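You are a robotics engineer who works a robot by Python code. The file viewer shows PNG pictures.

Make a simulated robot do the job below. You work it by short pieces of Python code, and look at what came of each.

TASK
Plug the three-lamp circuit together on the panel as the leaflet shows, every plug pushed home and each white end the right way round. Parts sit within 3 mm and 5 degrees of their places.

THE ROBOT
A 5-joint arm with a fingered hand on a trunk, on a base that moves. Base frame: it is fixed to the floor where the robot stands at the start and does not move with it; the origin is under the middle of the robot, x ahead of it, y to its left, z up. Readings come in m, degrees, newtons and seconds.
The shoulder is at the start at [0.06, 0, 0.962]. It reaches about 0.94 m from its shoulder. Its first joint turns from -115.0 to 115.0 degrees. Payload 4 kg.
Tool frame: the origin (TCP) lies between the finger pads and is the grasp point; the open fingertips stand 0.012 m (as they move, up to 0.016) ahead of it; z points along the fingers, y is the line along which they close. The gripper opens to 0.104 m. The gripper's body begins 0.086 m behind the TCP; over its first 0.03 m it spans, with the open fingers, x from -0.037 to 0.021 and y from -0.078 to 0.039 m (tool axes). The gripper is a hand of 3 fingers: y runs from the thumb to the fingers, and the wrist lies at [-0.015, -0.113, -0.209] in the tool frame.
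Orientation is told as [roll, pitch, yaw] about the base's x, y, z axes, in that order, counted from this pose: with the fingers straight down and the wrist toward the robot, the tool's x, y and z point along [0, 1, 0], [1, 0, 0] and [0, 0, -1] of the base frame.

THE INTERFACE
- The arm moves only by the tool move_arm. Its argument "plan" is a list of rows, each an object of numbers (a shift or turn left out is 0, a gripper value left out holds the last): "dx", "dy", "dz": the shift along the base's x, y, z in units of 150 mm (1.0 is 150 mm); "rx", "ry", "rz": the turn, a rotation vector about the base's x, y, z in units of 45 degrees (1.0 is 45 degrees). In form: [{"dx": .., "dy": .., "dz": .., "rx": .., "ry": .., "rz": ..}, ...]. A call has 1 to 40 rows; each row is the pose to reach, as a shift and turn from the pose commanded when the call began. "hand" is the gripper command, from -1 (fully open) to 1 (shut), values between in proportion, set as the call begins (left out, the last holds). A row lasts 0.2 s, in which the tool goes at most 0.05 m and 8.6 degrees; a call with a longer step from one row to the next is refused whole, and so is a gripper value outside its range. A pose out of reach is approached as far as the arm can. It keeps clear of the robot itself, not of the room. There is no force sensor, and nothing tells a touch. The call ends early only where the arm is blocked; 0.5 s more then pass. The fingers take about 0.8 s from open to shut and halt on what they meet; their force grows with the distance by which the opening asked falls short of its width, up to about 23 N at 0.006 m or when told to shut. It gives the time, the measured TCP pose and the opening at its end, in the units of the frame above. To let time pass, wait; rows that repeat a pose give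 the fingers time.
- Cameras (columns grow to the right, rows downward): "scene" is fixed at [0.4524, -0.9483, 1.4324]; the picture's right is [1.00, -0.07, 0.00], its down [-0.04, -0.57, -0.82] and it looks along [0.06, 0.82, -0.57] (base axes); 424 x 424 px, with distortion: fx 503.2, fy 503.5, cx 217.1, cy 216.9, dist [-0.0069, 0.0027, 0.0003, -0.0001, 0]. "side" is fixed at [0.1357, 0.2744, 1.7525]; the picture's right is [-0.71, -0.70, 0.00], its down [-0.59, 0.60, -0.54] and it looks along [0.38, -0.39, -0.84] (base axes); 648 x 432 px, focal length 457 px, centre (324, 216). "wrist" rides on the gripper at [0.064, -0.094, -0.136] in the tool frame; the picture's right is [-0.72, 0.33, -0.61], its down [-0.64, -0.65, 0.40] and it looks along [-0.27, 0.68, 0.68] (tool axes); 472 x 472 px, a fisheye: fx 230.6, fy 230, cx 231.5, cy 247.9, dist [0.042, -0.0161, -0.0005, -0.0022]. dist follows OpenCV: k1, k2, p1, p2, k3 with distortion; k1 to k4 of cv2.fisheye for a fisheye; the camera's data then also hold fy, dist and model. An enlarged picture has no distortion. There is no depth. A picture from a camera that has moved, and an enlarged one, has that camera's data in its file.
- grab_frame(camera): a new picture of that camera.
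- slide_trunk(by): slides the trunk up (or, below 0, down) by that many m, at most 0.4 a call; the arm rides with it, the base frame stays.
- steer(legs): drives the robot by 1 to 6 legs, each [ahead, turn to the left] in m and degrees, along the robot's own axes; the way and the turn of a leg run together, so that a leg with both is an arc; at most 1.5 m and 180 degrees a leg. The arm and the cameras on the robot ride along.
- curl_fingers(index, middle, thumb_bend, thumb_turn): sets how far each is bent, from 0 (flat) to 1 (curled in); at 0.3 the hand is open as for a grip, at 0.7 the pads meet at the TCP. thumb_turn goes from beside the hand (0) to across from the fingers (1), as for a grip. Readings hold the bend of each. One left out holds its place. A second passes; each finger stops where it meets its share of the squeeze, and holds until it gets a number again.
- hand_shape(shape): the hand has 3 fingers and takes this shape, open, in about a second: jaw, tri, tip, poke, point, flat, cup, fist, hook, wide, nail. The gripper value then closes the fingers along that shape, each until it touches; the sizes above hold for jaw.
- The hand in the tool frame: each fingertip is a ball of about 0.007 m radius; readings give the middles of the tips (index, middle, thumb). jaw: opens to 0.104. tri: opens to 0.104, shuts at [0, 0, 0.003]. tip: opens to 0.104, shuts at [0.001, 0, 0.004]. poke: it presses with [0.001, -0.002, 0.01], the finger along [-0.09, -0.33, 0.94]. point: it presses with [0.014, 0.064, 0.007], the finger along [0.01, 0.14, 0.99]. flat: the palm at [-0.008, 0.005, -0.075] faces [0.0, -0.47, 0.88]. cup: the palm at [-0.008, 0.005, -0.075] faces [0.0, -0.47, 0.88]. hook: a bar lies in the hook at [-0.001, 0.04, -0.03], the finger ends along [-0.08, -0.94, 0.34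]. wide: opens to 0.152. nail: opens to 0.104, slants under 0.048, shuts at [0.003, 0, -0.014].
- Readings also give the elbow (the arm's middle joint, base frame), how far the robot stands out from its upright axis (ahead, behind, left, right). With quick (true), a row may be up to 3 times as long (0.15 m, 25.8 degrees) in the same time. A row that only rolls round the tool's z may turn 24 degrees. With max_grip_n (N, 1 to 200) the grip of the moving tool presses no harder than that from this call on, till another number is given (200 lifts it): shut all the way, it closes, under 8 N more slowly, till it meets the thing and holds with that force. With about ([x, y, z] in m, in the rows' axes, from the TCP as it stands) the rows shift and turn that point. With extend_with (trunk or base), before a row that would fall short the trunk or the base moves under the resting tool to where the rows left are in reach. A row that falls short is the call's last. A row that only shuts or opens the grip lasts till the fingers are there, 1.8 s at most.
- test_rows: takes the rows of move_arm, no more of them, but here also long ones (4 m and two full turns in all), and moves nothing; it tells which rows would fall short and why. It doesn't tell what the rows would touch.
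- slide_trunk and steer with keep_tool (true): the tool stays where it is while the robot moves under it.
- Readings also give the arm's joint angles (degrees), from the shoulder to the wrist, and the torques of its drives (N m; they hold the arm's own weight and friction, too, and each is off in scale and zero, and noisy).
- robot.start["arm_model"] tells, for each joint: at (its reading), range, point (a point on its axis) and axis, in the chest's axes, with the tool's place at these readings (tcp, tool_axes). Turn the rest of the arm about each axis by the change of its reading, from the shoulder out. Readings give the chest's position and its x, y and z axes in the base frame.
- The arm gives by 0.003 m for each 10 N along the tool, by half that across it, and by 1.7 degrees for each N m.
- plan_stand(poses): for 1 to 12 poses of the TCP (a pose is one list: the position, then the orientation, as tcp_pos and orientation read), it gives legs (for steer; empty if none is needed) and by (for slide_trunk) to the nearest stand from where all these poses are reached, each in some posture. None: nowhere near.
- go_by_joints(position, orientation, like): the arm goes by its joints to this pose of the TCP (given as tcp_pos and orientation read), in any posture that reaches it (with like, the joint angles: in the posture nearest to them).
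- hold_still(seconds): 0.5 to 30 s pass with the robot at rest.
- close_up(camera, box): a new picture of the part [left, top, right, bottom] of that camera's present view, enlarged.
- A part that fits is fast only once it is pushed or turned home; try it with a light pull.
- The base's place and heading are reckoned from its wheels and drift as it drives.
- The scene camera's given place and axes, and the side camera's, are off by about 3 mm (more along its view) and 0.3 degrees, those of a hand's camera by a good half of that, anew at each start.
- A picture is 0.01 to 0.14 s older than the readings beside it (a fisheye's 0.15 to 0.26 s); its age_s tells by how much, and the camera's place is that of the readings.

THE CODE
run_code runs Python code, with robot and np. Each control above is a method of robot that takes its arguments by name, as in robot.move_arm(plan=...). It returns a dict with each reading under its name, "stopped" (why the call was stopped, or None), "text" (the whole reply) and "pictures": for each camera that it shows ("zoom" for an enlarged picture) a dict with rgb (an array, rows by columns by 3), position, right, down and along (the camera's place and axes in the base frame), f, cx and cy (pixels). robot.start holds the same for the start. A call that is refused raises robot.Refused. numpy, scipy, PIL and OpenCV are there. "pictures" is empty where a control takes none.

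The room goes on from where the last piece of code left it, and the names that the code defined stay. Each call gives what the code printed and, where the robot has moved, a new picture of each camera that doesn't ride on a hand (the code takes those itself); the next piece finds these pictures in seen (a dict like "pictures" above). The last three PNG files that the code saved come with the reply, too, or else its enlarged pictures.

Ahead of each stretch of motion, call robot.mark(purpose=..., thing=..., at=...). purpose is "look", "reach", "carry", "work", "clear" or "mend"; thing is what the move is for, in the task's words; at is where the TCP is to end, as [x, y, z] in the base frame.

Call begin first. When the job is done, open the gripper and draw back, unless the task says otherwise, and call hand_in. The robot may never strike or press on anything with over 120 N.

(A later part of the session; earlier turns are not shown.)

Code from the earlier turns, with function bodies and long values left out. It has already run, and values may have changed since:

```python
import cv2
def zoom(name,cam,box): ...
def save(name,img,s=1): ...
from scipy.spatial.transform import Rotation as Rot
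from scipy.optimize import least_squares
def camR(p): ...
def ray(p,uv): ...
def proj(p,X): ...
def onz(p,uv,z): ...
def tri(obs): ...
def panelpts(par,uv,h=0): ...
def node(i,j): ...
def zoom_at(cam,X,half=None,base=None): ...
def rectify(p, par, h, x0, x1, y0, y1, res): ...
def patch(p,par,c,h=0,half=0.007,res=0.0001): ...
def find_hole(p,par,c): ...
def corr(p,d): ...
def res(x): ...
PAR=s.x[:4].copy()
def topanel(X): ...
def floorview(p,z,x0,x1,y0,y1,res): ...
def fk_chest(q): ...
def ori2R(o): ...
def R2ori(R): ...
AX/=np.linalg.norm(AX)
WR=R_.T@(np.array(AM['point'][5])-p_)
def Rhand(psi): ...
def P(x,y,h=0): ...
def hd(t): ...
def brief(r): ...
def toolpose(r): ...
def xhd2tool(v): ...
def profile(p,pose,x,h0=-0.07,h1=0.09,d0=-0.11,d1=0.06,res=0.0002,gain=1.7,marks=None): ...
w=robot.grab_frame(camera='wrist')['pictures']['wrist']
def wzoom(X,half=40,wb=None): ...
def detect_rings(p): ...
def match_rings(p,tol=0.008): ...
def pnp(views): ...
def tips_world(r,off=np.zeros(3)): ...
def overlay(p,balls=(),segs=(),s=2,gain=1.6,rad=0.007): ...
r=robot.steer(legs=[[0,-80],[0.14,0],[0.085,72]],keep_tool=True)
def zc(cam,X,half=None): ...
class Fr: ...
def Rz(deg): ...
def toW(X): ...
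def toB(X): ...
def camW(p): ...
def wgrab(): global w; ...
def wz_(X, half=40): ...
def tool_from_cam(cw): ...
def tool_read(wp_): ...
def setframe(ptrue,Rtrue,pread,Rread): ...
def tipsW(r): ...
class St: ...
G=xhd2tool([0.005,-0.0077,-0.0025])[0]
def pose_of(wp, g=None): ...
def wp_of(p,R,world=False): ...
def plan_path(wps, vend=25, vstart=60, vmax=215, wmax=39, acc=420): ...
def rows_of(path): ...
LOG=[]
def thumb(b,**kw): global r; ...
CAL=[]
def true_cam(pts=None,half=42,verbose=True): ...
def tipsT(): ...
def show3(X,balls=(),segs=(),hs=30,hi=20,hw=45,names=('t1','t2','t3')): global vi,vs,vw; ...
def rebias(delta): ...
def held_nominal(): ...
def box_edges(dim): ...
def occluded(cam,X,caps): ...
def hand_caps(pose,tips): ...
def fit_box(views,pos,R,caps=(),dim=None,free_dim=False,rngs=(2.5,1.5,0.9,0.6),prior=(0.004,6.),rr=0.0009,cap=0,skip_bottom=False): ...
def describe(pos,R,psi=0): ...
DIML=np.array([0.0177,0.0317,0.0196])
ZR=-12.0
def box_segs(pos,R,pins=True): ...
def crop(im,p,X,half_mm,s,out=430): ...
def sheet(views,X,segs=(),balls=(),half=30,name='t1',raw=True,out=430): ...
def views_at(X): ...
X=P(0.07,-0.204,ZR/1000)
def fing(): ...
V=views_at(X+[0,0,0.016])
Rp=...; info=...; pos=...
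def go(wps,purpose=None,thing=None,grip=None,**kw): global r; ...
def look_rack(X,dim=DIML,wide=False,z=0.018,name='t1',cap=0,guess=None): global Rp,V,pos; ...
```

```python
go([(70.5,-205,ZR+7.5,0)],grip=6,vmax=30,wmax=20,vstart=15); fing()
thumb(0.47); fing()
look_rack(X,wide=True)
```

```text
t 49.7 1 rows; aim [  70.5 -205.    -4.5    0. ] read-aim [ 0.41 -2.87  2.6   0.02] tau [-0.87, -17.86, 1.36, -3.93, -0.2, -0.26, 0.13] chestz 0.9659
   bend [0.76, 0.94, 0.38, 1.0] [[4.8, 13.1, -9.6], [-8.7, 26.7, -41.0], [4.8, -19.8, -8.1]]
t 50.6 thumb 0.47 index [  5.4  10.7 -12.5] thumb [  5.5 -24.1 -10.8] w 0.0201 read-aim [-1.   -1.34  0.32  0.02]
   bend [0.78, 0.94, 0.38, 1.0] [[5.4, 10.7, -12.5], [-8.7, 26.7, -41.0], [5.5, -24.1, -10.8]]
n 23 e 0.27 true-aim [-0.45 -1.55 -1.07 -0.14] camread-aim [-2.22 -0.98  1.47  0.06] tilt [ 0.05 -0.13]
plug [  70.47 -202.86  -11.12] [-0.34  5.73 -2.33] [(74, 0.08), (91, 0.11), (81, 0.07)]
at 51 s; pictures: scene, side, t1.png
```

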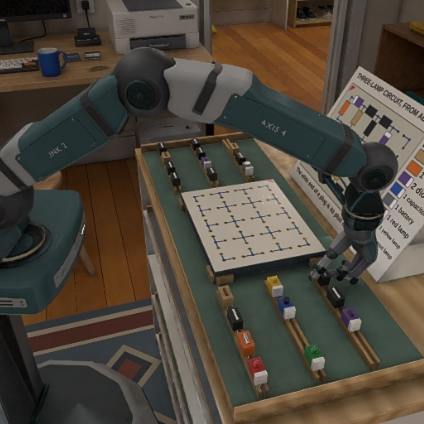

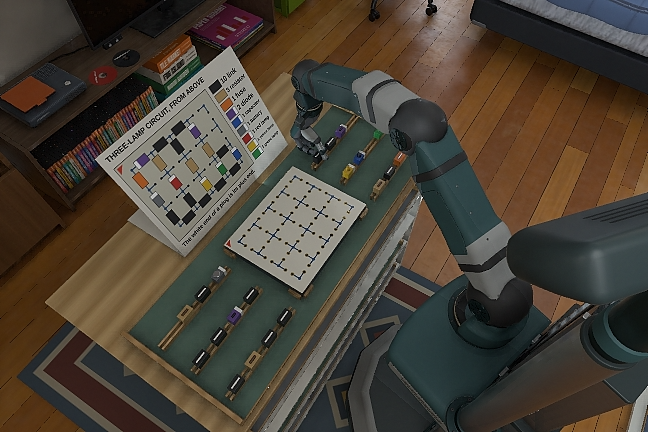

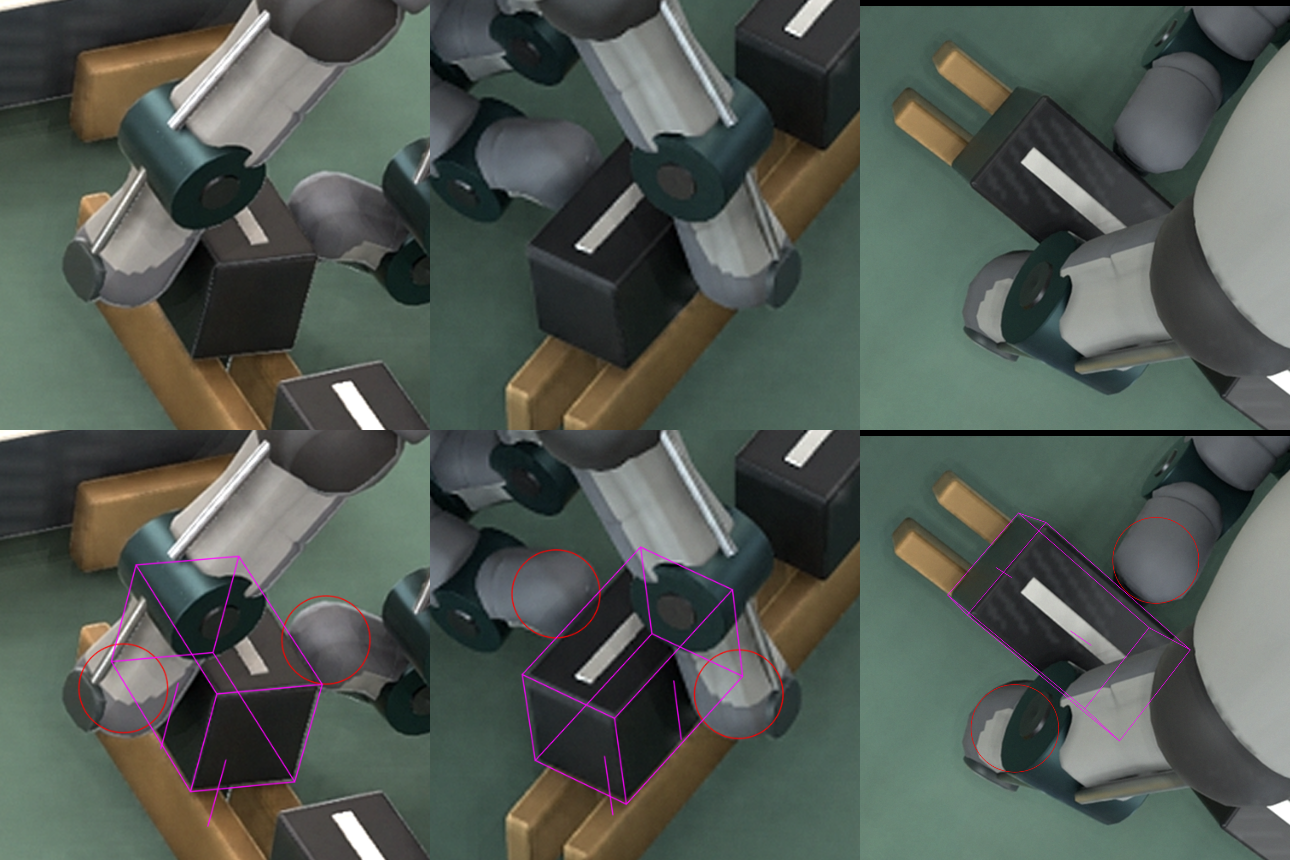

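```python
look_rack(X,wide=True)
```

```text
n 23 e 0.25 true-aim [-0.44 -1.55 -1.05 -0.14] camread-aim [-2.22 -0.98  1.47  0.06] tilt [ 0.04 -0.13]
plug [  70.48 -202.86  -11.12] [-0.35  5.72 -2.34] [(74, 0.07), (92, 0.14), (81, 0.07)]
at 51 s; pictures: t1.png
```

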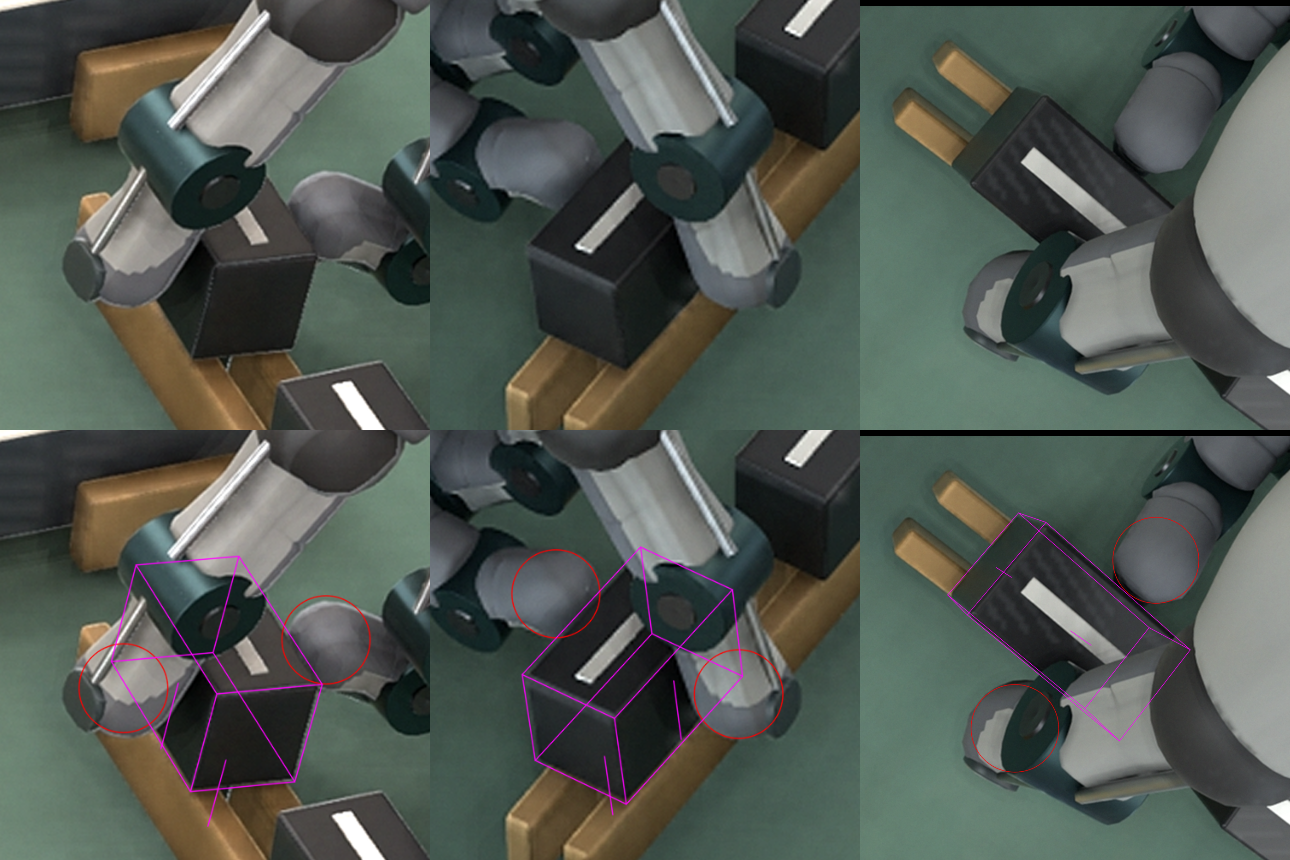

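```python
r=robot.hold_still(seconds=1.0); print(r['clock']); fing()
look_rack(X,wide=True)
```

```text
51.6
   bend [0.78, 0.94, 0.38, 1.0] [[5.4, 10.7, -12.5], [-8.7, 26.7, -41.0], [5.5, -24.1, -10.8]]
n 23 e 0.28 true-aim [-0.6  -1.73 -1.   -0.15] camread-aim [-2.4  -1.15  1.38  0.04] tilt [ 0.04 -0.15]
plug [  70.46 -202.89  -11.17] [-0.13  5.31 -2.31] [(71, 0.08), (99, 0.12), (81, 0.06)]
at 52 s; pictures: scene, side, t1.png
```

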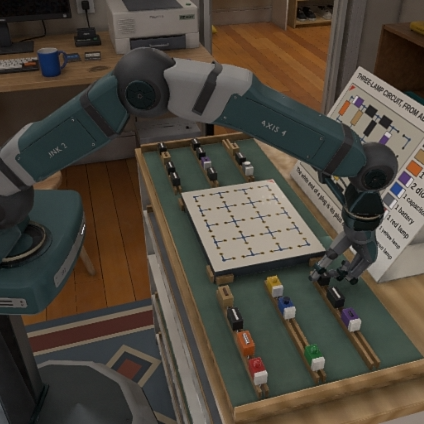

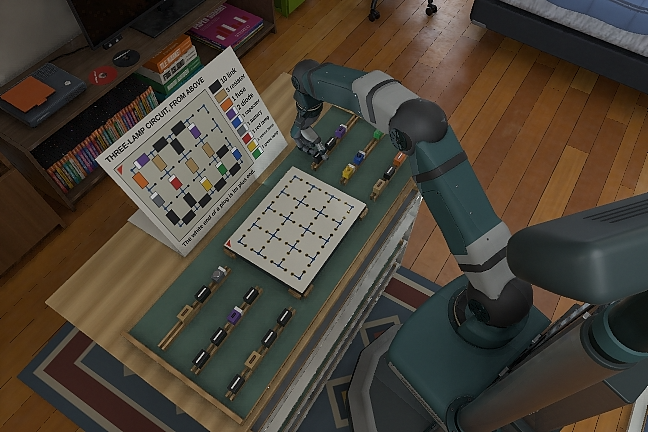

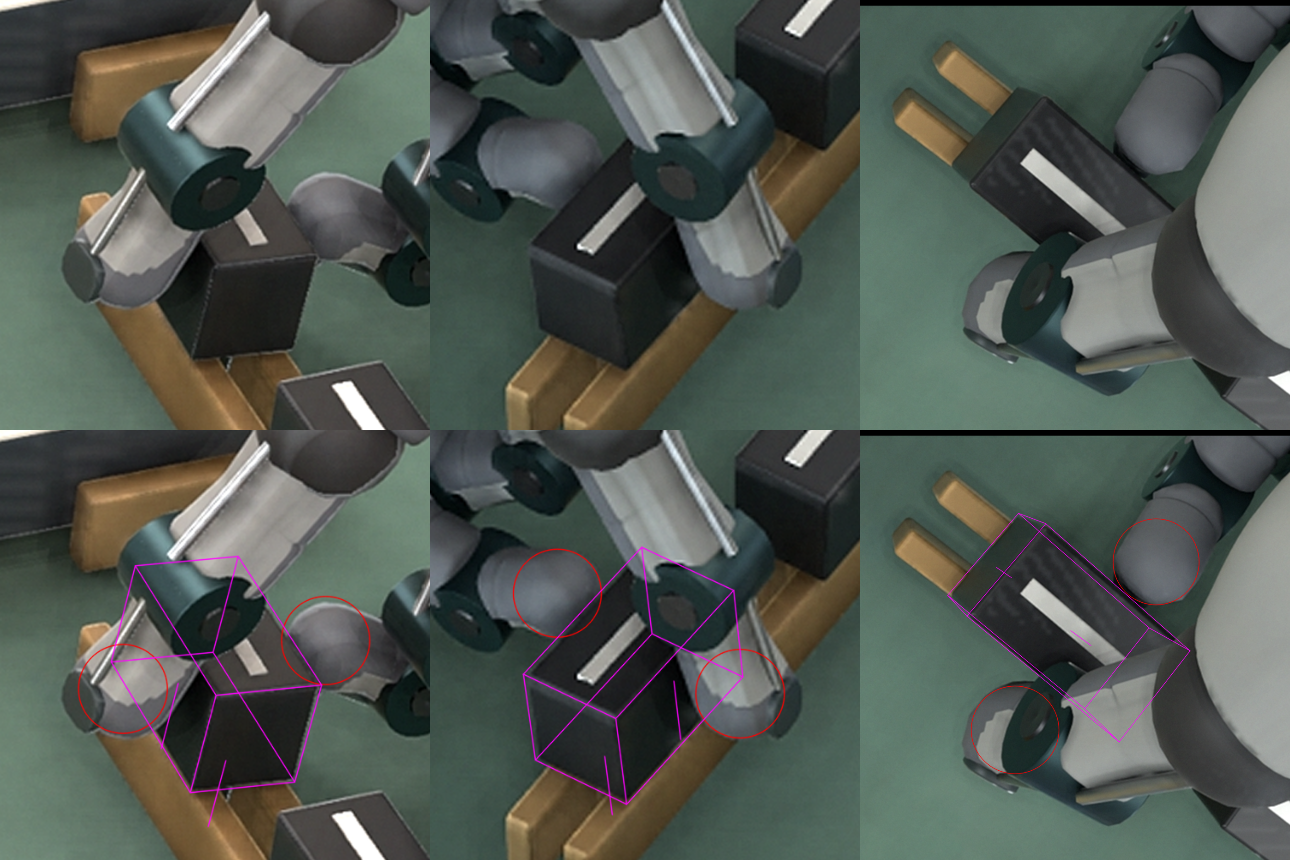

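```python
go([(70.5,-205,ZR+7.5+9,0)],purpose='carry',thing='link plug',vmax=30,wmax=20,vstart=15); fing()
look_rack(X+[0,0,0.007],wide=True,guess=Rp)
```

```text
t 52.4 2 rows; aim [  70.5 -205.     4.5    0. ] read-aim [ 0.27 -0.19  0.02  0.02] tau [1.38, -22.58, 1.53, -6.86, -0.22, -0.1, -0.06] chestz 0.966
   bend [0.77, 0.94, 0.38, 0.99] [[5.8, 10.5, -10.8], [-8.7, 26.7, -41.0], [6.0, -24.3, -10.3]]
n 25 e 0.31 true-aim [-0.32 -0.96 -2.13 -0.16] camread-aim [-1.31 -0.45  2.51  0.08] tilt [ 0.05 -0.15]
plug [  70.66 -202.75   -3.42] [-3.94  6.63 -2.01] [(73, 0.07), (80, 0.12), (66, 0.06)]
at 52 s; pictures: scene, side, t1.png
```

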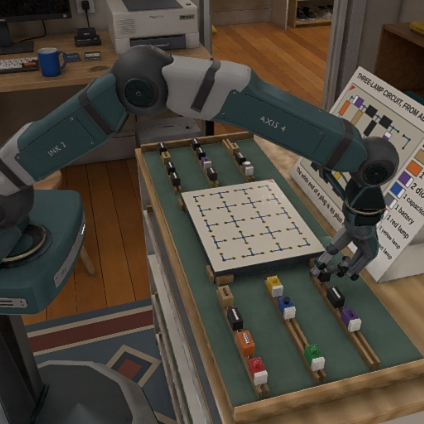

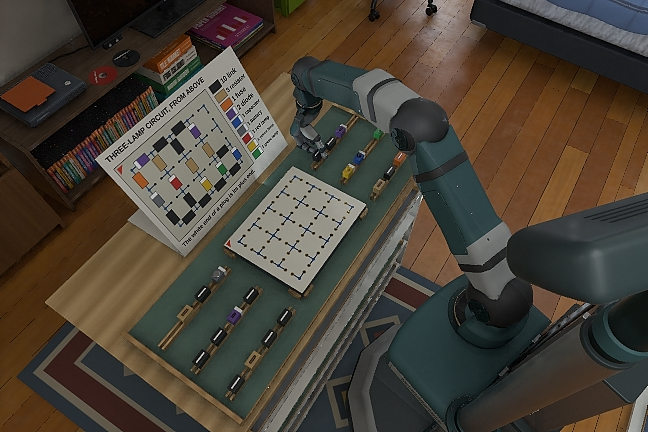

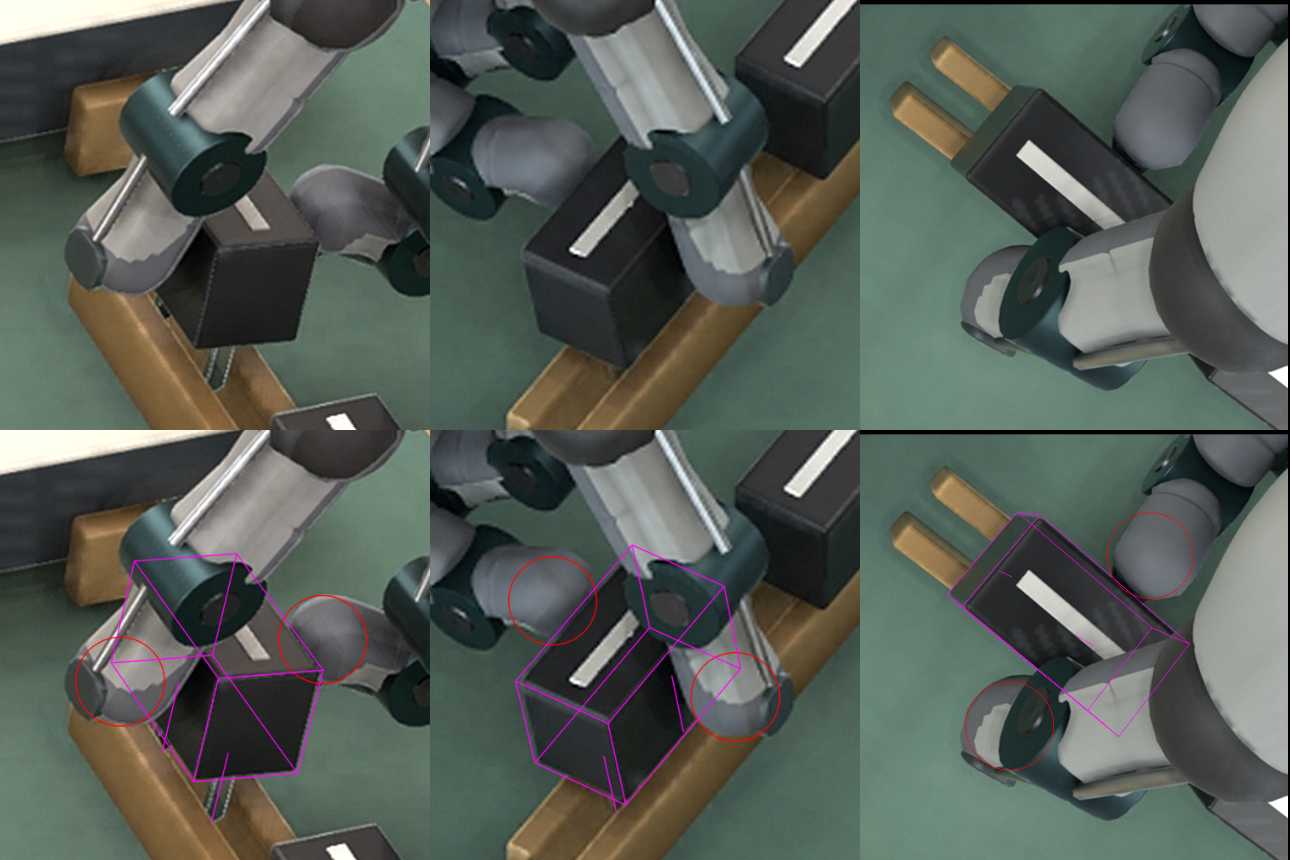

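```python
SH=np.array(r['chest position'])+0.06*np.array(r['chest axes'][0])
def pose_of(wp,g=None):  # wp: x,y,z (mm, panel frame), psi, radial lean -> TCP pose in the reading frame
    g=G if g is None else g; tau=wp[4] if len(wp)>4 else 0.0
    Gb=toB(P(wp[0]/1000,wp[1]/1000,wp[2]/1000)); Rb=Rz(-Fr.yaw)@Rhand(wp[3]); R=Rb
    for _ in range(6):
        wr_=Gb+R@(WR-g); a_=np.arctan2(wr_[1]-SH[1],wr_[0]-SH[0]); n=np.array([-np.sin(a_),np.cos(a_),0])
        R=Rot.from_rotvec(n*np.radians(tau)).as_matrix()@Rb
    return Gb-R@g,R
def wp_of(p,R,world=False):
    if not world: p=toW(p); R=Rz(Fr.yaw)@R
    ax=-(R@AX); tilt=np.cross([0,0,1],ax); Ru=Rot.from_rotvec(-tilt*np.arcsin(np.linalg.norm(tilt))/max(np.linalg.norm(tilt),1e-12)).as_matrix()@R
    hvec=Ru@xhd2tool([0,1,0])[0]; rad=p+R@WR-toW(SH); rad[2]=0; rad/=np.linalg.norm(rad)
    return np.r_[topanel(p+R@G)[0]*1000,np.degrees(np.arctan2(hvec[1],hvec[0]))-PAR[3],np.degrees(np.arcsin(ax@rad))]
St.wp=np.r_[St.wp[:4],0.0]
def rebias(delta):
    Fr.t=Fr.t+Rz(PAR[3])@(np.array(delta[:3])/1000); St.wp=St.wp+np.r_[delta[:3],0,0]
def W_(x,y,z,psi,tau=0.0,r=0,v=None): return dict(p=np.array([x,y,z,psi,tau],float),r=r,v=v)
def plan_path(wps,vend=25,vstart=60,vmax=215,wmax=39,acc=420):
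    K=215/39
    pts=[np.array(St.wp,float)]+[a['p'] for a in wps]
    rad=[0]+[a['r'] for a in wps]; lim=[vmax]+[a['v'] or vmax for a in wps]
    ln=lambda d:max(np.linalg.norm(d[:3])+abs(d[3])*0.15,np.hypot(d[3],d[4])*K,1e-6)
    dense=[pts[0]]; vl=[vstart]
    for i in range(1,len(pts)):
        a=dense[-1]; b=pts[i]; last=i==len(pts)-1
        if last or rad[i]==0: e=b
        else:
            c=pts[i+1]; r1=min(rad[i],ln(b-a)); r2=min(rad[i],ln(c-b)*(0.95 if i+1==len(pts)-1 or rad[i+1]==0 else 0.5))
            e=b+(a-b)*r1/ln(b-a); f=b+(c-b)*r2/ln(c-b)
        n=int(np.ceil(ln(e-a)/0.5))
        for k in range(1,n+1): dense.append(a+(e-a)*k/n); vl.append(lim[i])
        if not last:
            if rad[i]==0: vl[-1]=min(vl[-1],15)
            else:
                n=max(4,int((r1+r2)/0.5)); vc=max(30,np.sqrt(acc*1.5*min(r1,r2)))
                for k in range(1,n+1):
                    t=k/n; dense.append((1-t)**2*e+2*t*(1-t)*b+t*t*f); vl.append(min(vc,lim[i] if t<0.5 else lim[i+1]))
    dense=np.array(dense); v=np.array(vl,float); v[-1]=min(v[-1],vend)
    ds=np.array([ln(d) for d in np.diff(dense,axis=0)])
    for i in range(1,len(v)): v[i]=min(v[i],np.sqrt(v[i-1]**2+2*acc*ds[i-1]))
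    for i in range(len(v)-2,-1,-1): v[i]=min(v[i],np.sqrt(v[i+1]**2+2*acc*ds[i]))
    t=np.r_[0,np.cumsum(2*ds/(v[1:]+v[:-1]))]; n=max(1,int(np.ceil(t[-1]/0.2)))
    ts=np.arange(1,n+1)/n*t[-1]
    return np.array([np.interp(ts,t,dense[:,k]) for k in range(5)]).T
PINL=0.012
def set_held(pos,Rp): St.hp=St.true[1].T@(pos-St.true[0]); St.hR=St.true[1].T@Rp
def held_at(wp):   # plug pose (world) if the hand were exactly at wp
    p,R=pose_of(wp); p=toW(p); R=Rz(Fr.yaw)@R; return p+R@St.hp,R@St.hR
def pin_tips(pos,Rp): return topanel(pos+np.array([[0,0.0095,-PINL],[0,-0.0095,-PINL]])@Rp.T)*1000
def solve_wp(x,y,psi,ztip,lean=None,maxlean=8):
    # hand waypoint that puts the pins' tips over the sockets at height ztip, as upright as the arm allows
    def f(v):
        wp=np.r_[v[:4],v[4] if lean is None else lean]; ps,Rp_=held_at(wp); t=pin_tips(ps,Rp_); m=t.mean(0); dv=t[0]-t[1]
        yaw=(np.degrees(np.arctan2(dv[1],dv[0]))-90-psi+180)%360-180; up=Rp_[:,2]
        return np.r_[(m-[x,y,ztip])*10,yaw*10,np.degrees(up[:2]),v[4]*0.05]
    s=least_squares(f,[x,y,ztip+15,psi,0],bounds=([-1e3]*4+[-maxlean],[1e3]*4+[maxlean])); v=s.x.copy()
    if lean is not None: v[4]=lean
    return v
def place_xy(name):
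    k,i,j=name[0],int(name[1]),int(name[2]); n=node(i,j)*1000
    return (n[0],n[1]-28.5,0.0) if k=='H' else (n[0]-28.5,n[1],90.0)
set_held(pos,Rp); tx,ty,tpsi=place_xy('H33'); wp=solve_wp(tx,ty,tpsi,7); print(tx,ty,wp, describe(*held_at(wp)))
wps=[W_(70.5,-205,55,0,0,r=22),W_(wp[0],wp[1],55,wp[3],wp[4],r=18),W_(*wp)]
path=plan_path(wps,vstart=25); print(path.round(1)); print(robot.test_rows(plan=rows_of(path))['text'])
```

```text
-85.5 -85.5 [-86.1078 -87.4752  24.7423   2.0475  -5.5472] (array([-85.2255, -84.3789,  18.9444]), array([-5.3584,  1.3088, -0.0659]))
[[  70.5 -205.    17.1    0.     0. ]
 [  69.8 -204.5   40.7    0.    -0. ]
 [  57.1 -194.9   54.6    0.2   -0.5]
 [  35.3 -178.6   55.     0.5   -1.2]
 [   3.4 -154.6   55.     0.9   -2.4]
 [ -29.7 -129.8   55.     1.3   -3.6]
 [ -59.6 -107.4   55.     1.7   -4.6]
 [ -78.3  -93.4   53.8    1.9   -5.3]
 [ -86.1  -87.5   37.4    2.    -5.5]
 [ -86.1  -87.5   24.7    2.    -5.5]]
every row is in reach
fingertips at the last pose, as now bent (base frame): [[0.55, -0.177, 0.857], [0.565, -0.186, 0.889], [0.516, -0.184, 0.854]]
at 52 s; pictures: scene, side
```

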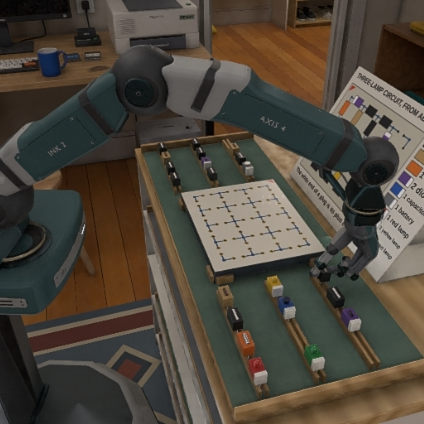

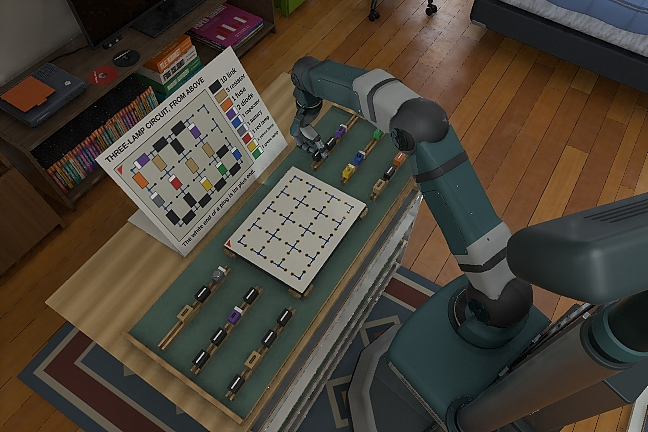

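```python
def true_cam(pts=None,half=42,verbose=True):
    wgrab(); cw=camW(w); c0=topanel(cw['position'])[0]
    if pts is None:
        cx=np.clip(c0[0],-0.04,0.04); cy=np.clip(c0[1],-0.07,0.07)
        pts=[(cx+a_,cy+b_) for a_ in(-0.045,0.045) for b_ in(-0.045,0.045)]+[(cx,cy)]
    pts=[a_ for a_ in pts if np.dot((P(*a_)-cw['position'])/np.linalg.norm(P(*a_)-cw['position']),cw['along'])>0.62]
    views=[wz_(P(a_,b_),half) for a_,b_ in pts]
    d,e,n=pnp(views); ct=corr(cw,d); pt,Rt=tool_from_cam(ct); pr,Rr=tool_read(w)
    wt_=wp_of(pt,Rt,True); wr_=wp_of(pr,Rr)
    for a_ in(wt_,wr_): a_[3]=(a_[3]-St.wp[3]+180)%360-180+St.wp[3]
    if verbose: print('n',n,'e',round(e,2),'true-aim',(wt_-St.wp).round(2),'camread-aim',(wr_-St.wp).round(2))
    CAL.append((St.wp.copy(),wt_,wr_,ct,pr,Rr,n)); St.d=d; St.true=(pt,Rt); St.wt=wt_
    return d
def hole_segs(tx,ty,tpsi):
    S=[]; a_=np.radians(tpsi)
    for s_ in(-1,1):
        c=np.array([tx-s_*9.5*np.sin(a_),ty+s_*9.5*np.cos(a_)])/1000
        S+=[(P(c[0]-0.001,c[1]),P(c[0]+0.001,c[1])),(P(c[0],c[1]-0.001),P(c[0],c[1]+0.001))]
    return S
def look_held(dim=DIML,cap=0,wide=False,name='t1',z=0.004):
    global V,pos,Rp
    true_cam(); p0_=St.true[0]+St.true[1]@St.hp; R0_=St.true[1]@St.hR; V=views_at(p0_+[0,0,0.002])
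    pos,Rp,_,info,dbg=fit_box(V,p0_,R0_,hand_caps(St.true,r['fingertips']),dim=dim,cap=cap,**({'rngs':(4,2.5,1.5,0.9,0.6),'prior':(0.01,20)} if wide else {}))
    set_held(pos,Rp); t=pin_tips(pos,Rp); a_=np.radians(tpsi); hs_=np.array([[tx-s_*9.5*np.sin(a_),ty+s_*9.5*np.cos(a_),0] for s_ in(1,-1)])
    St.err=t-hs_
    print('plug',*[a_.round(2) for a_ in describe(pos,Rp,tpsi)],info,'\n  tips-holes',St.err.round(2).tolist())
    sheet(V,pos+[0,0,z],box_segs(pos,Rp)+hole_segs(tx,ty,tpsi),tipsT()[[0,2]],half=34,name=name)
go(wps,purpose='carry',thing='link plug',vstart=25); fing()
look_held(wide=True)
```

```text
t 54.8 10 rows; aim [-86.1 -87.5  24.7   2.   -5.5] read-aim [ 1.11  0.27 -0.72  0.13  0.23] tau [1.71, -13.21, 1.75, -6.12, -0.2, -0.38, -0.07] chestz 0.9665
   bend [0.77, 0.94, 0.39, 0.99] [[5.8, 10.5, -10.8], [-8.7, 26.7, -41.0], [5.7, -23.5, -10.3]]
n 27 e 0.25 true-aim [ 1.4  -0.69  1.32 -0.18  0.23] camread-aim [-0.59 -0.83  0.72 -0.06  0.25]
plug [-85.39 -84.79  16.4 ] [-6.3   5.4   0.62] [(87, 0.11), (89, 0.11), (38, 0.19)] 
  tips-holes [[-1.16, -0.67, 3.49], [-0.86, -0.55, 5.56]]
at 55 s; pictures: scene, side, t1.png
```

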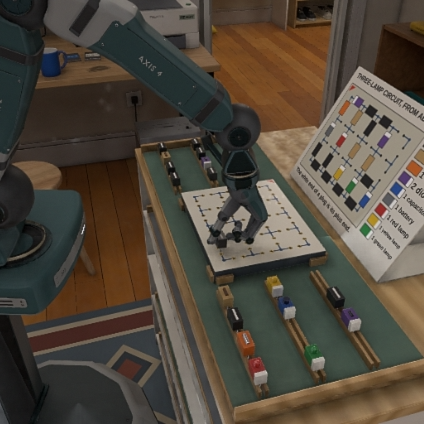

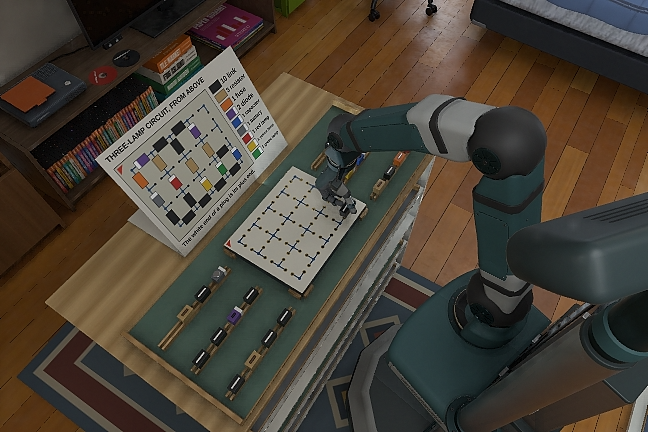

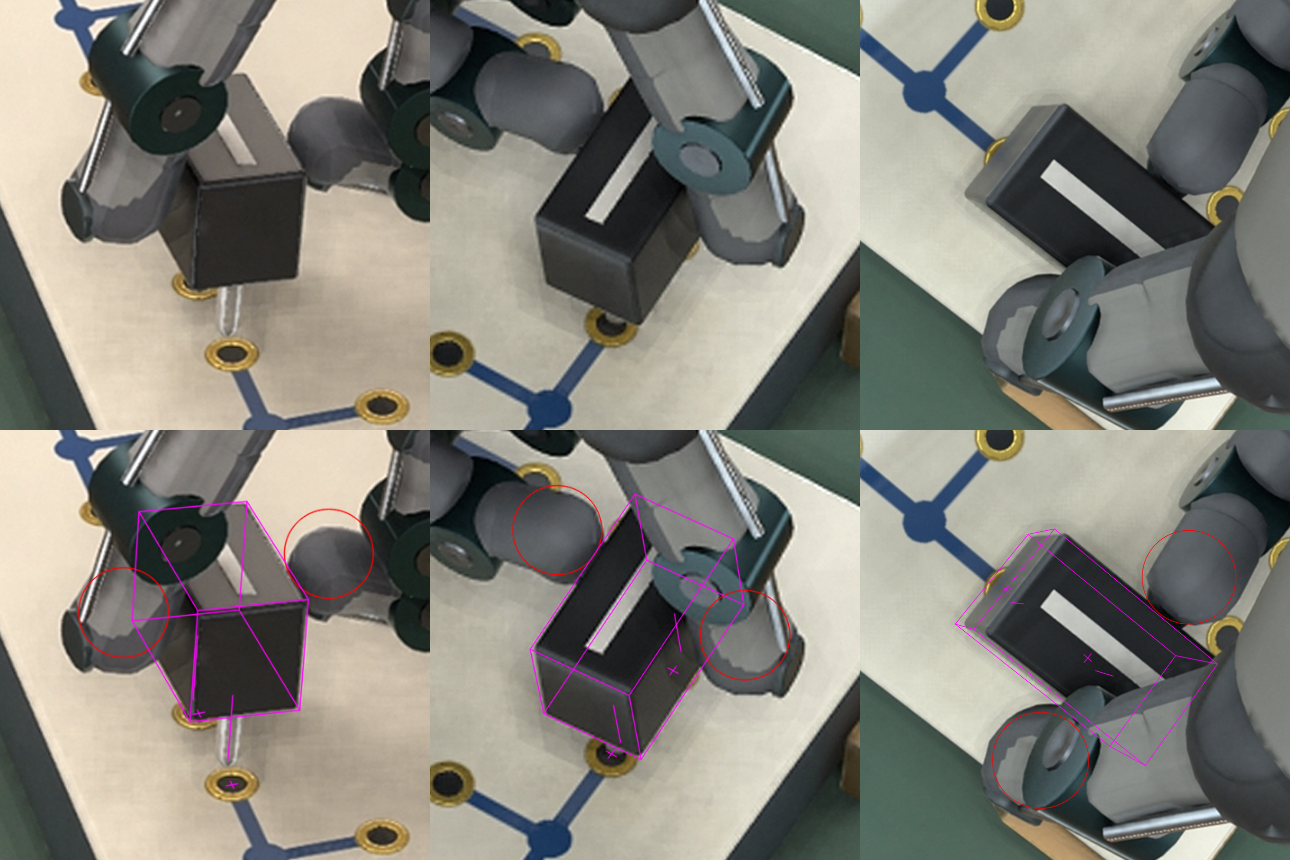

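```python
look_held(wide=True); print(w['age_s'])
vz=zc('scene',P(tx/1000,(ty-9.5)/1000,0.008),18); save('t2',overlay(vz,segs=box_segs(pos,Rp)+hole_segs(tx,ty,tpsi),gain=1.2))
```

```text
n 27 e 0.25 true-aim [ 1.4  -0.69  1.32 -0.18  0.23] camread-aim [-0.59 -0.83  0.72 -0.06  0.25]
plug [-85.27 -84.85  16.29] [-6.49  5.03  0.78] [(87, 0.1), (87, 0.13), (32, 0.15)] 
  tips-holes [[-0.99, -0.78, 3.35], [-0.63, -0.65, 5.48]]
0.157
at 55 s; pictures: t1.png, t2.png
```

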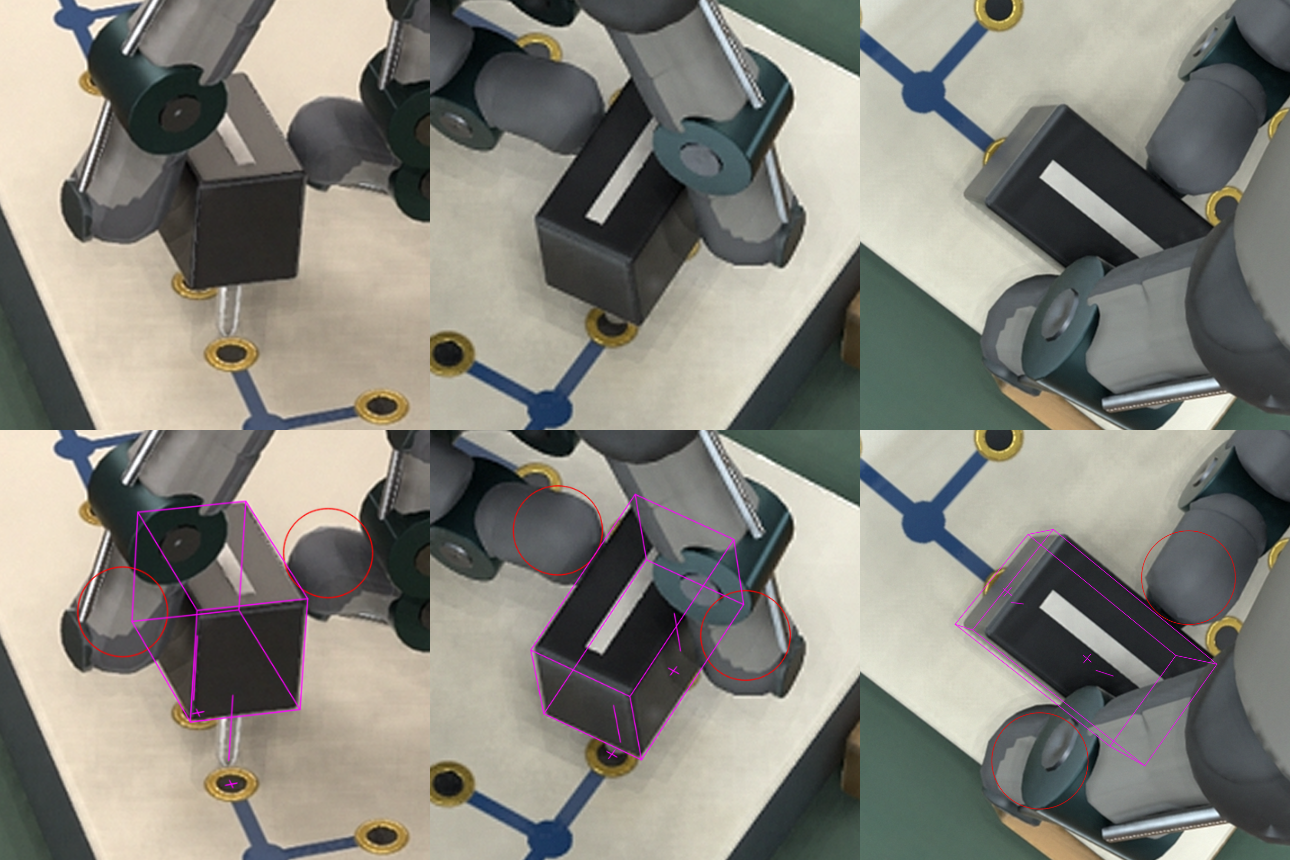

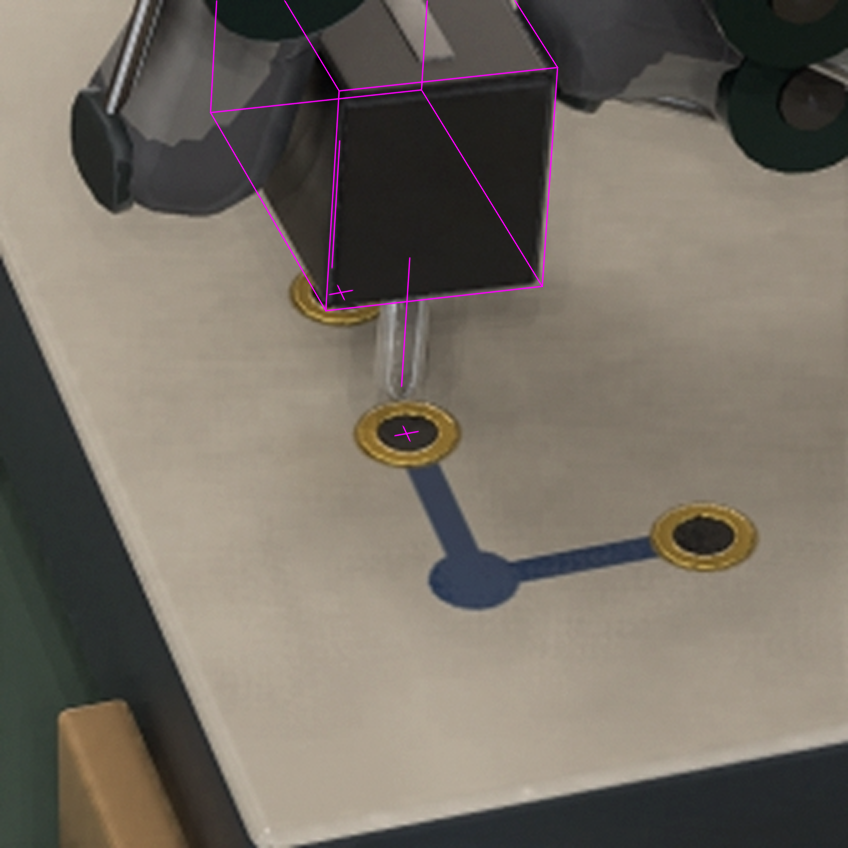

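```python
PINL=0.013
tr=(St.true[0]-[0,0,0.003],St.true[1])
pos2,Rp2,_,info,dbg=fit_box(V[:2],pos,Rp,hand_caps(tr,r['fingertips']),dim=DIML)
print(*[a_.round(2) for a_ in describe(pos2,Rp2)],info,pin_tips(pos2,Rp2))
def dbg_img(v,k,dbg,pos,Rp,s=3):
    im=overlay(v,segs=box_segs(pos,Rp),s=s)
    for u,e in zip(dbg[1][dbg[0]==k],dbg[2][dbg[0]==k]): cv2.circle(im,tuple(int(round(a_)) for a_ in (u+0.5)*s-0.5),2,(0,255,0) if abs(e)<0.25 else (255,0,0),-1)
    return crop(im,v,pos+[0,0,0.005],26,s,640)
save('t1',np.hstack([dbg_img(V[k],k,dbg,pos2,Rp2) for k in range(2)]))
```

```text
[-85.46 -83.97  16.64] [-2.89  5.54  1.82] [(80, 0.07), (98, 0.1)] [[-87.0312 -75.1581   3.2503]
 [-86.3834 -94.1245   4.1769]]
at 55 s; pictures: t1.png
```

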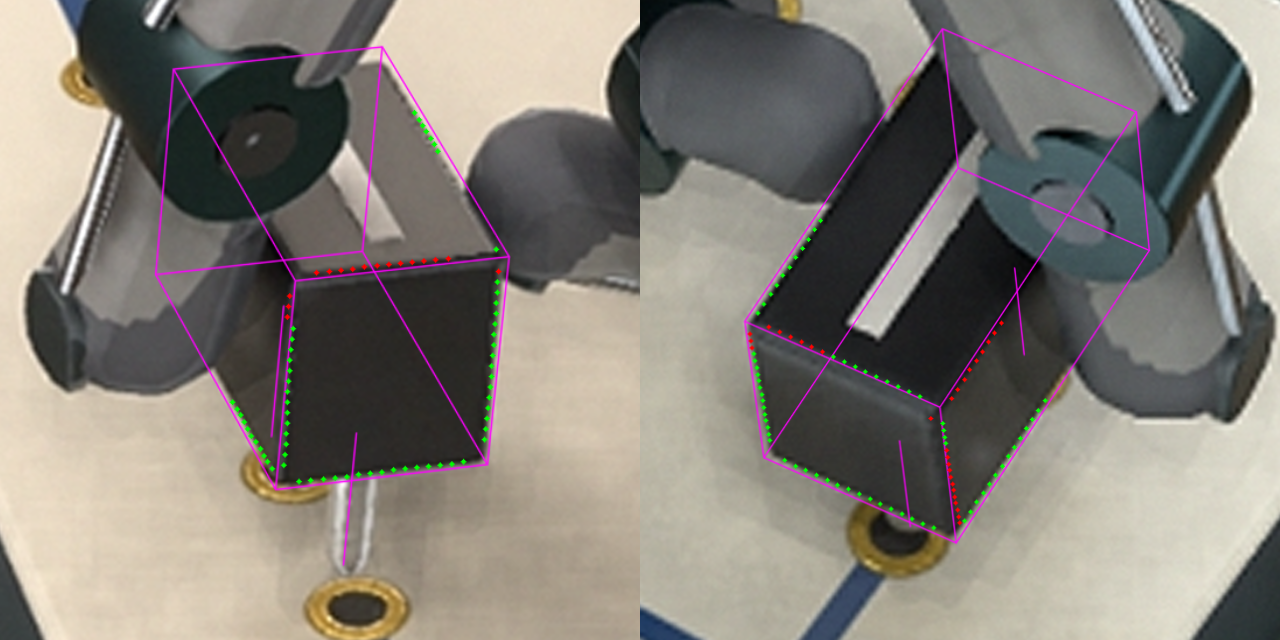

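```python
def go(wps,purpose=None,thing=None,grip=None,tail=0,**kw):
    global r
    path=plan_path(wps,**kw); rows=rows_of(path); rows+=[rows[-1]]*tail; p,R=pose_of(path[-1])
    if purpose: robot.mark(purpose=purpose,thing=thing,at=[float(round(v,4)) for v in p])
    r=robot.move_arm(plan=rows,**({} if grip is None else {'max_grip_n':grip}))
    if r['stopped']: print('STOPPED',r['text'])
    St.p,St.R,St.wp=p,R,path[-1].copy()
    got=wp_of(*toolpose(r)); got[3]=(got[3]-St.wp[3]+180)%360-180+St.wp[3]
    print('t',r['clock'],len(rows),'rows; aim',St.wp.round(1),'read-aim',(got-St.wp).round(2),'tau',r['joint torques'],'chestz',r['chest position'][2])
    LOG.append((St.wp.copy(),r)); return r
def hand_caps(pose,tips):
    t=hd(tips)*1000; W=lambda v:pose[0]+pose[1]@xhd2tool(np.array(v,float)/1000)[0]
    th=t[2]; ip=th+[-1,11,-18]; mc=np.array([th[0]-1,3,-60])
    C=[(th,ip,9),(ip-[4,0,0],ip+[4,0,0],10),(ip,mc,9.5),(mc,mc,13),(mc+[0,6,-8],[5,30,-98],17),
       (t[0],[6,26,-3],7.8),([6,26,-3],[8,47,-4],9.5),([8,47,-4],[10,70,-42],10),
       (t[1],[-10,24,-20],8),([-13,24,-20],[-6,24,-20],9),([-10,24,-20],[-12,49,-3],9),([-12,49,-3],[-14,76,-40],10.5),
       ([10,68,-48],[5,45,-105],16),([-14,72,-48],[-20,45,-105],16),([-15,36,-110],[-15,36,-230],34)]
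    return [(W(a_),W(b_),c_/1000) for a_,b_,c_ in C]
def look_held(dim=DIML,cap=0,wide=False,name='t1',z=0.004,cal=True):
    global V,pos,Rp,dbg
    if cal: true_cam()
    p0_=St.true[0]+St.true[1]@St.hp; R0_=St.true[1]@St.hR; V=views_at(p0_+[0,0,0.002]); caps=hand_caps(St.true,r['fingertips'])
    pos,Rp,_,info,dbg=fit_box(V,p0_,R0_,caps,dim=dim,cap=cap,**({'rngs':(4,2.5,1.5,0.9,0.6),'prior':(0.01,20)} if wide else {}))
    set_held(pos,Rp); t=pin_tips(pos,Rp); a_=np.radians(tpsi); hs_=np.array([[tx-s_*9.5*np.sin(a_),ty+s_*9.5*np.cos(a_),0] for s_ in(1,-1)])
    St.err=t-hs_
    inh=np.degrees(Rot.from_matrix(Rz(-PAR[3])@Rhand(0)@St.hR).as_rotvec())
    print('plug',*[a_.round(2) for a_ in describe(pos,Rp,tpsi)],info,'\n  in hand',(hd(St.hp)[0]*1000).round(2),inh.round(2),'tips-holes',St.err.round(2).tolist())
    segs=box_segs(pos,Rp)+hole_segs(tx,ty,tpsi); Xc=pos+[0,0,z]; rows=[[],[]]
    for k,v in enumerate(V):
        rows[0].append(crop(overlay(v,s=2),v,Xc,30,2)); im=overlay(v,tipsT()[[0,2]],segs,s=2)
        for u,e in zip(dbg[1][dbg[0]==k],dbg[2][dbg[0]==k]): cv2.circle(im,tuple(int(round(a_)) for a_ in (u+0.5)*2-0.5),1,(0,255,0) if abs(e)<0.25 else (255,0,0),-1)
        rows[1].append(crop(im,v,Xc,30,2))
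    save(name,np.vstack([np.hstack(a_) for a_ in rows]))
wp=St.wp+[1.3,0.4,-1.0,-1.0,0]
go([W_(*wp)],tail=1,vmax=30); fing()
look_held(wide=True)
```

```text
t 55.2 2 rows; aim [-84.8 -87.1  23.7   1.   -5.5] read-aim [ 1.6  -2.08  0.38  0.02  0.18] tau [1.8, -13.5, 1.61, -5.97, -0.23, -0.24, -0.06] chestz 0.9665
   bend [0.77, 0.94, 0.39, 0.99] [[5.8, 10.5, -10.8], [-8.7, 26.7, -41.0], [5.7, -23.5, -10.3]]
n 22 e 0.17 true-aim [ 0.61 -0.74 -1.41  0.39  0.23] camread-aim [ 1.05 -0.2   1.59  0.    0.13]
plug [-83.37 -83.89  15.4 ] [-1.84  5.16  1.65] [(94, 0.12), (107, 0.1), (53, 0.23)] 
  in hand [ 9.06 -7.4   4.39] [-0.43 10.32  0.35] tips-holes [[0.68, 1.17, 2.17], [1.25, 1.18, 2.75]]
at 55 s; pictures: scene, side, t1.png
```

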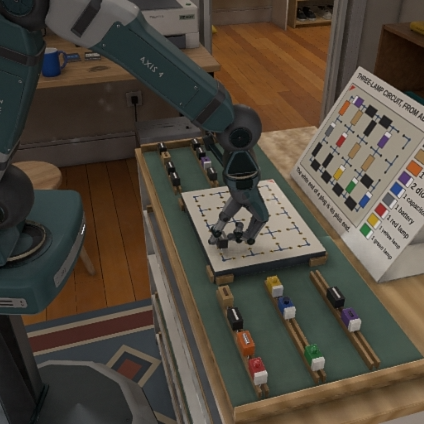

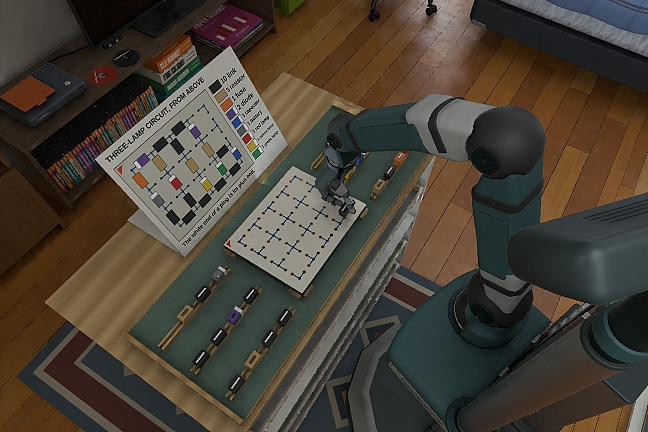

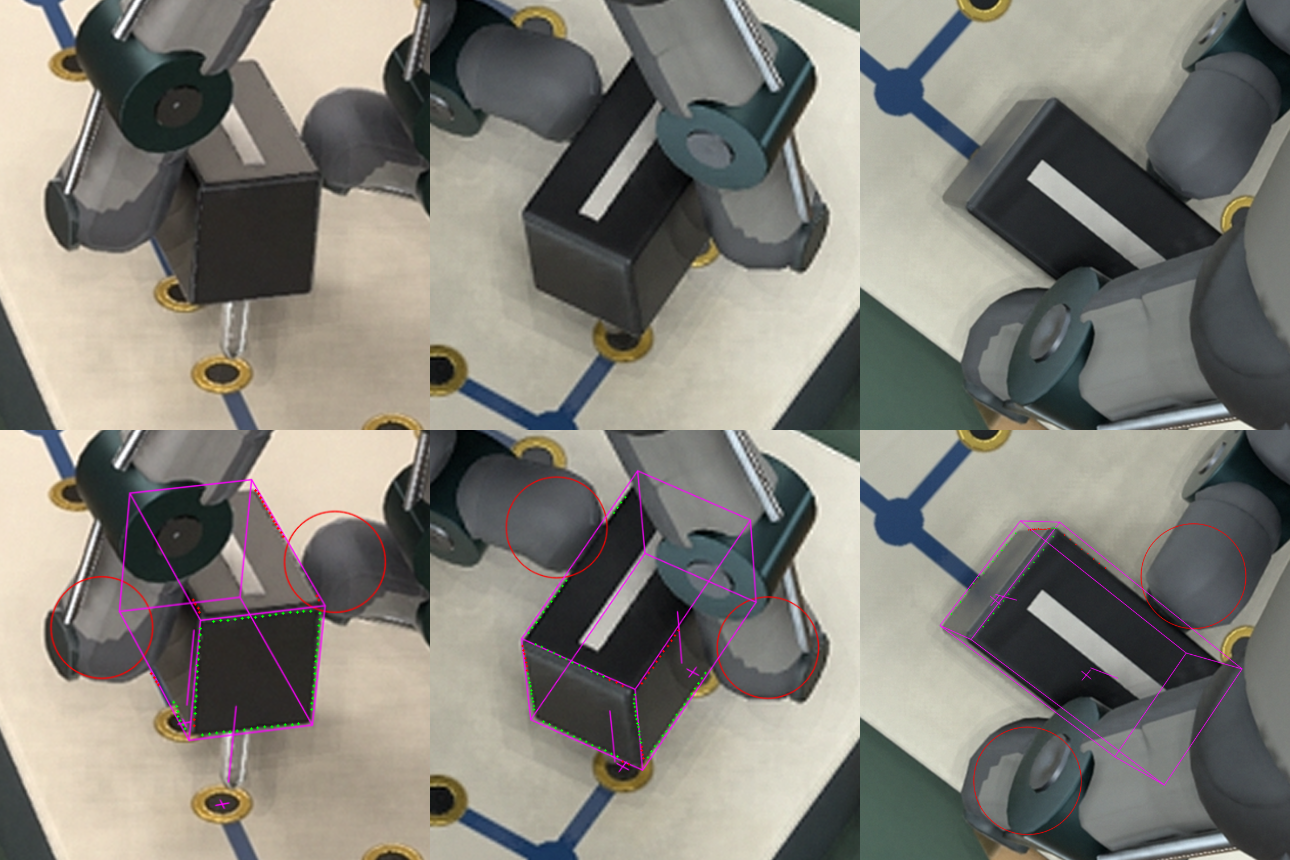

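```python
r=robot.hold_still(seconds=0.5); print((wp_of(*toolpose(r))-St.wp).round(2)); fing()
St.hR=Rot.from_rotvec(St.true[1].T@Rz(PAR[3])@np.radians([-3,0,0])).as_matrix()@St.hR
look_held(wide=True)
```

```text
[ 1.39 -2.06  0.38  0.12  0.18]
   bend [0.77, 0.94, 0.39, 0.99] [[5.8, 10.5, -10.8], [-8.7, 26.7, -41.0], [5.7, -23.5, -10.3]]
n 25 e 0.18 true-aim [ 1.87 -0.9  -1.56 -0.22  0.18] camread-aim [ 0.81 -0.16  1.6   0.03  0.11]
plug [-83.16 -84.23  15.34] [-3.16  6.28  0.2 ] [(89, 0.14), (99, 0.08), (48, 0.04)] 
  in hand [ 8.9  -8.48  4.22] [-1.83 11.51 -0.4 ] tips-holes [[0.86, 0.53, 1.91], [0.99, 0.56, 2.95]]
at 56 s; pictures: scene, side, t1.png
```

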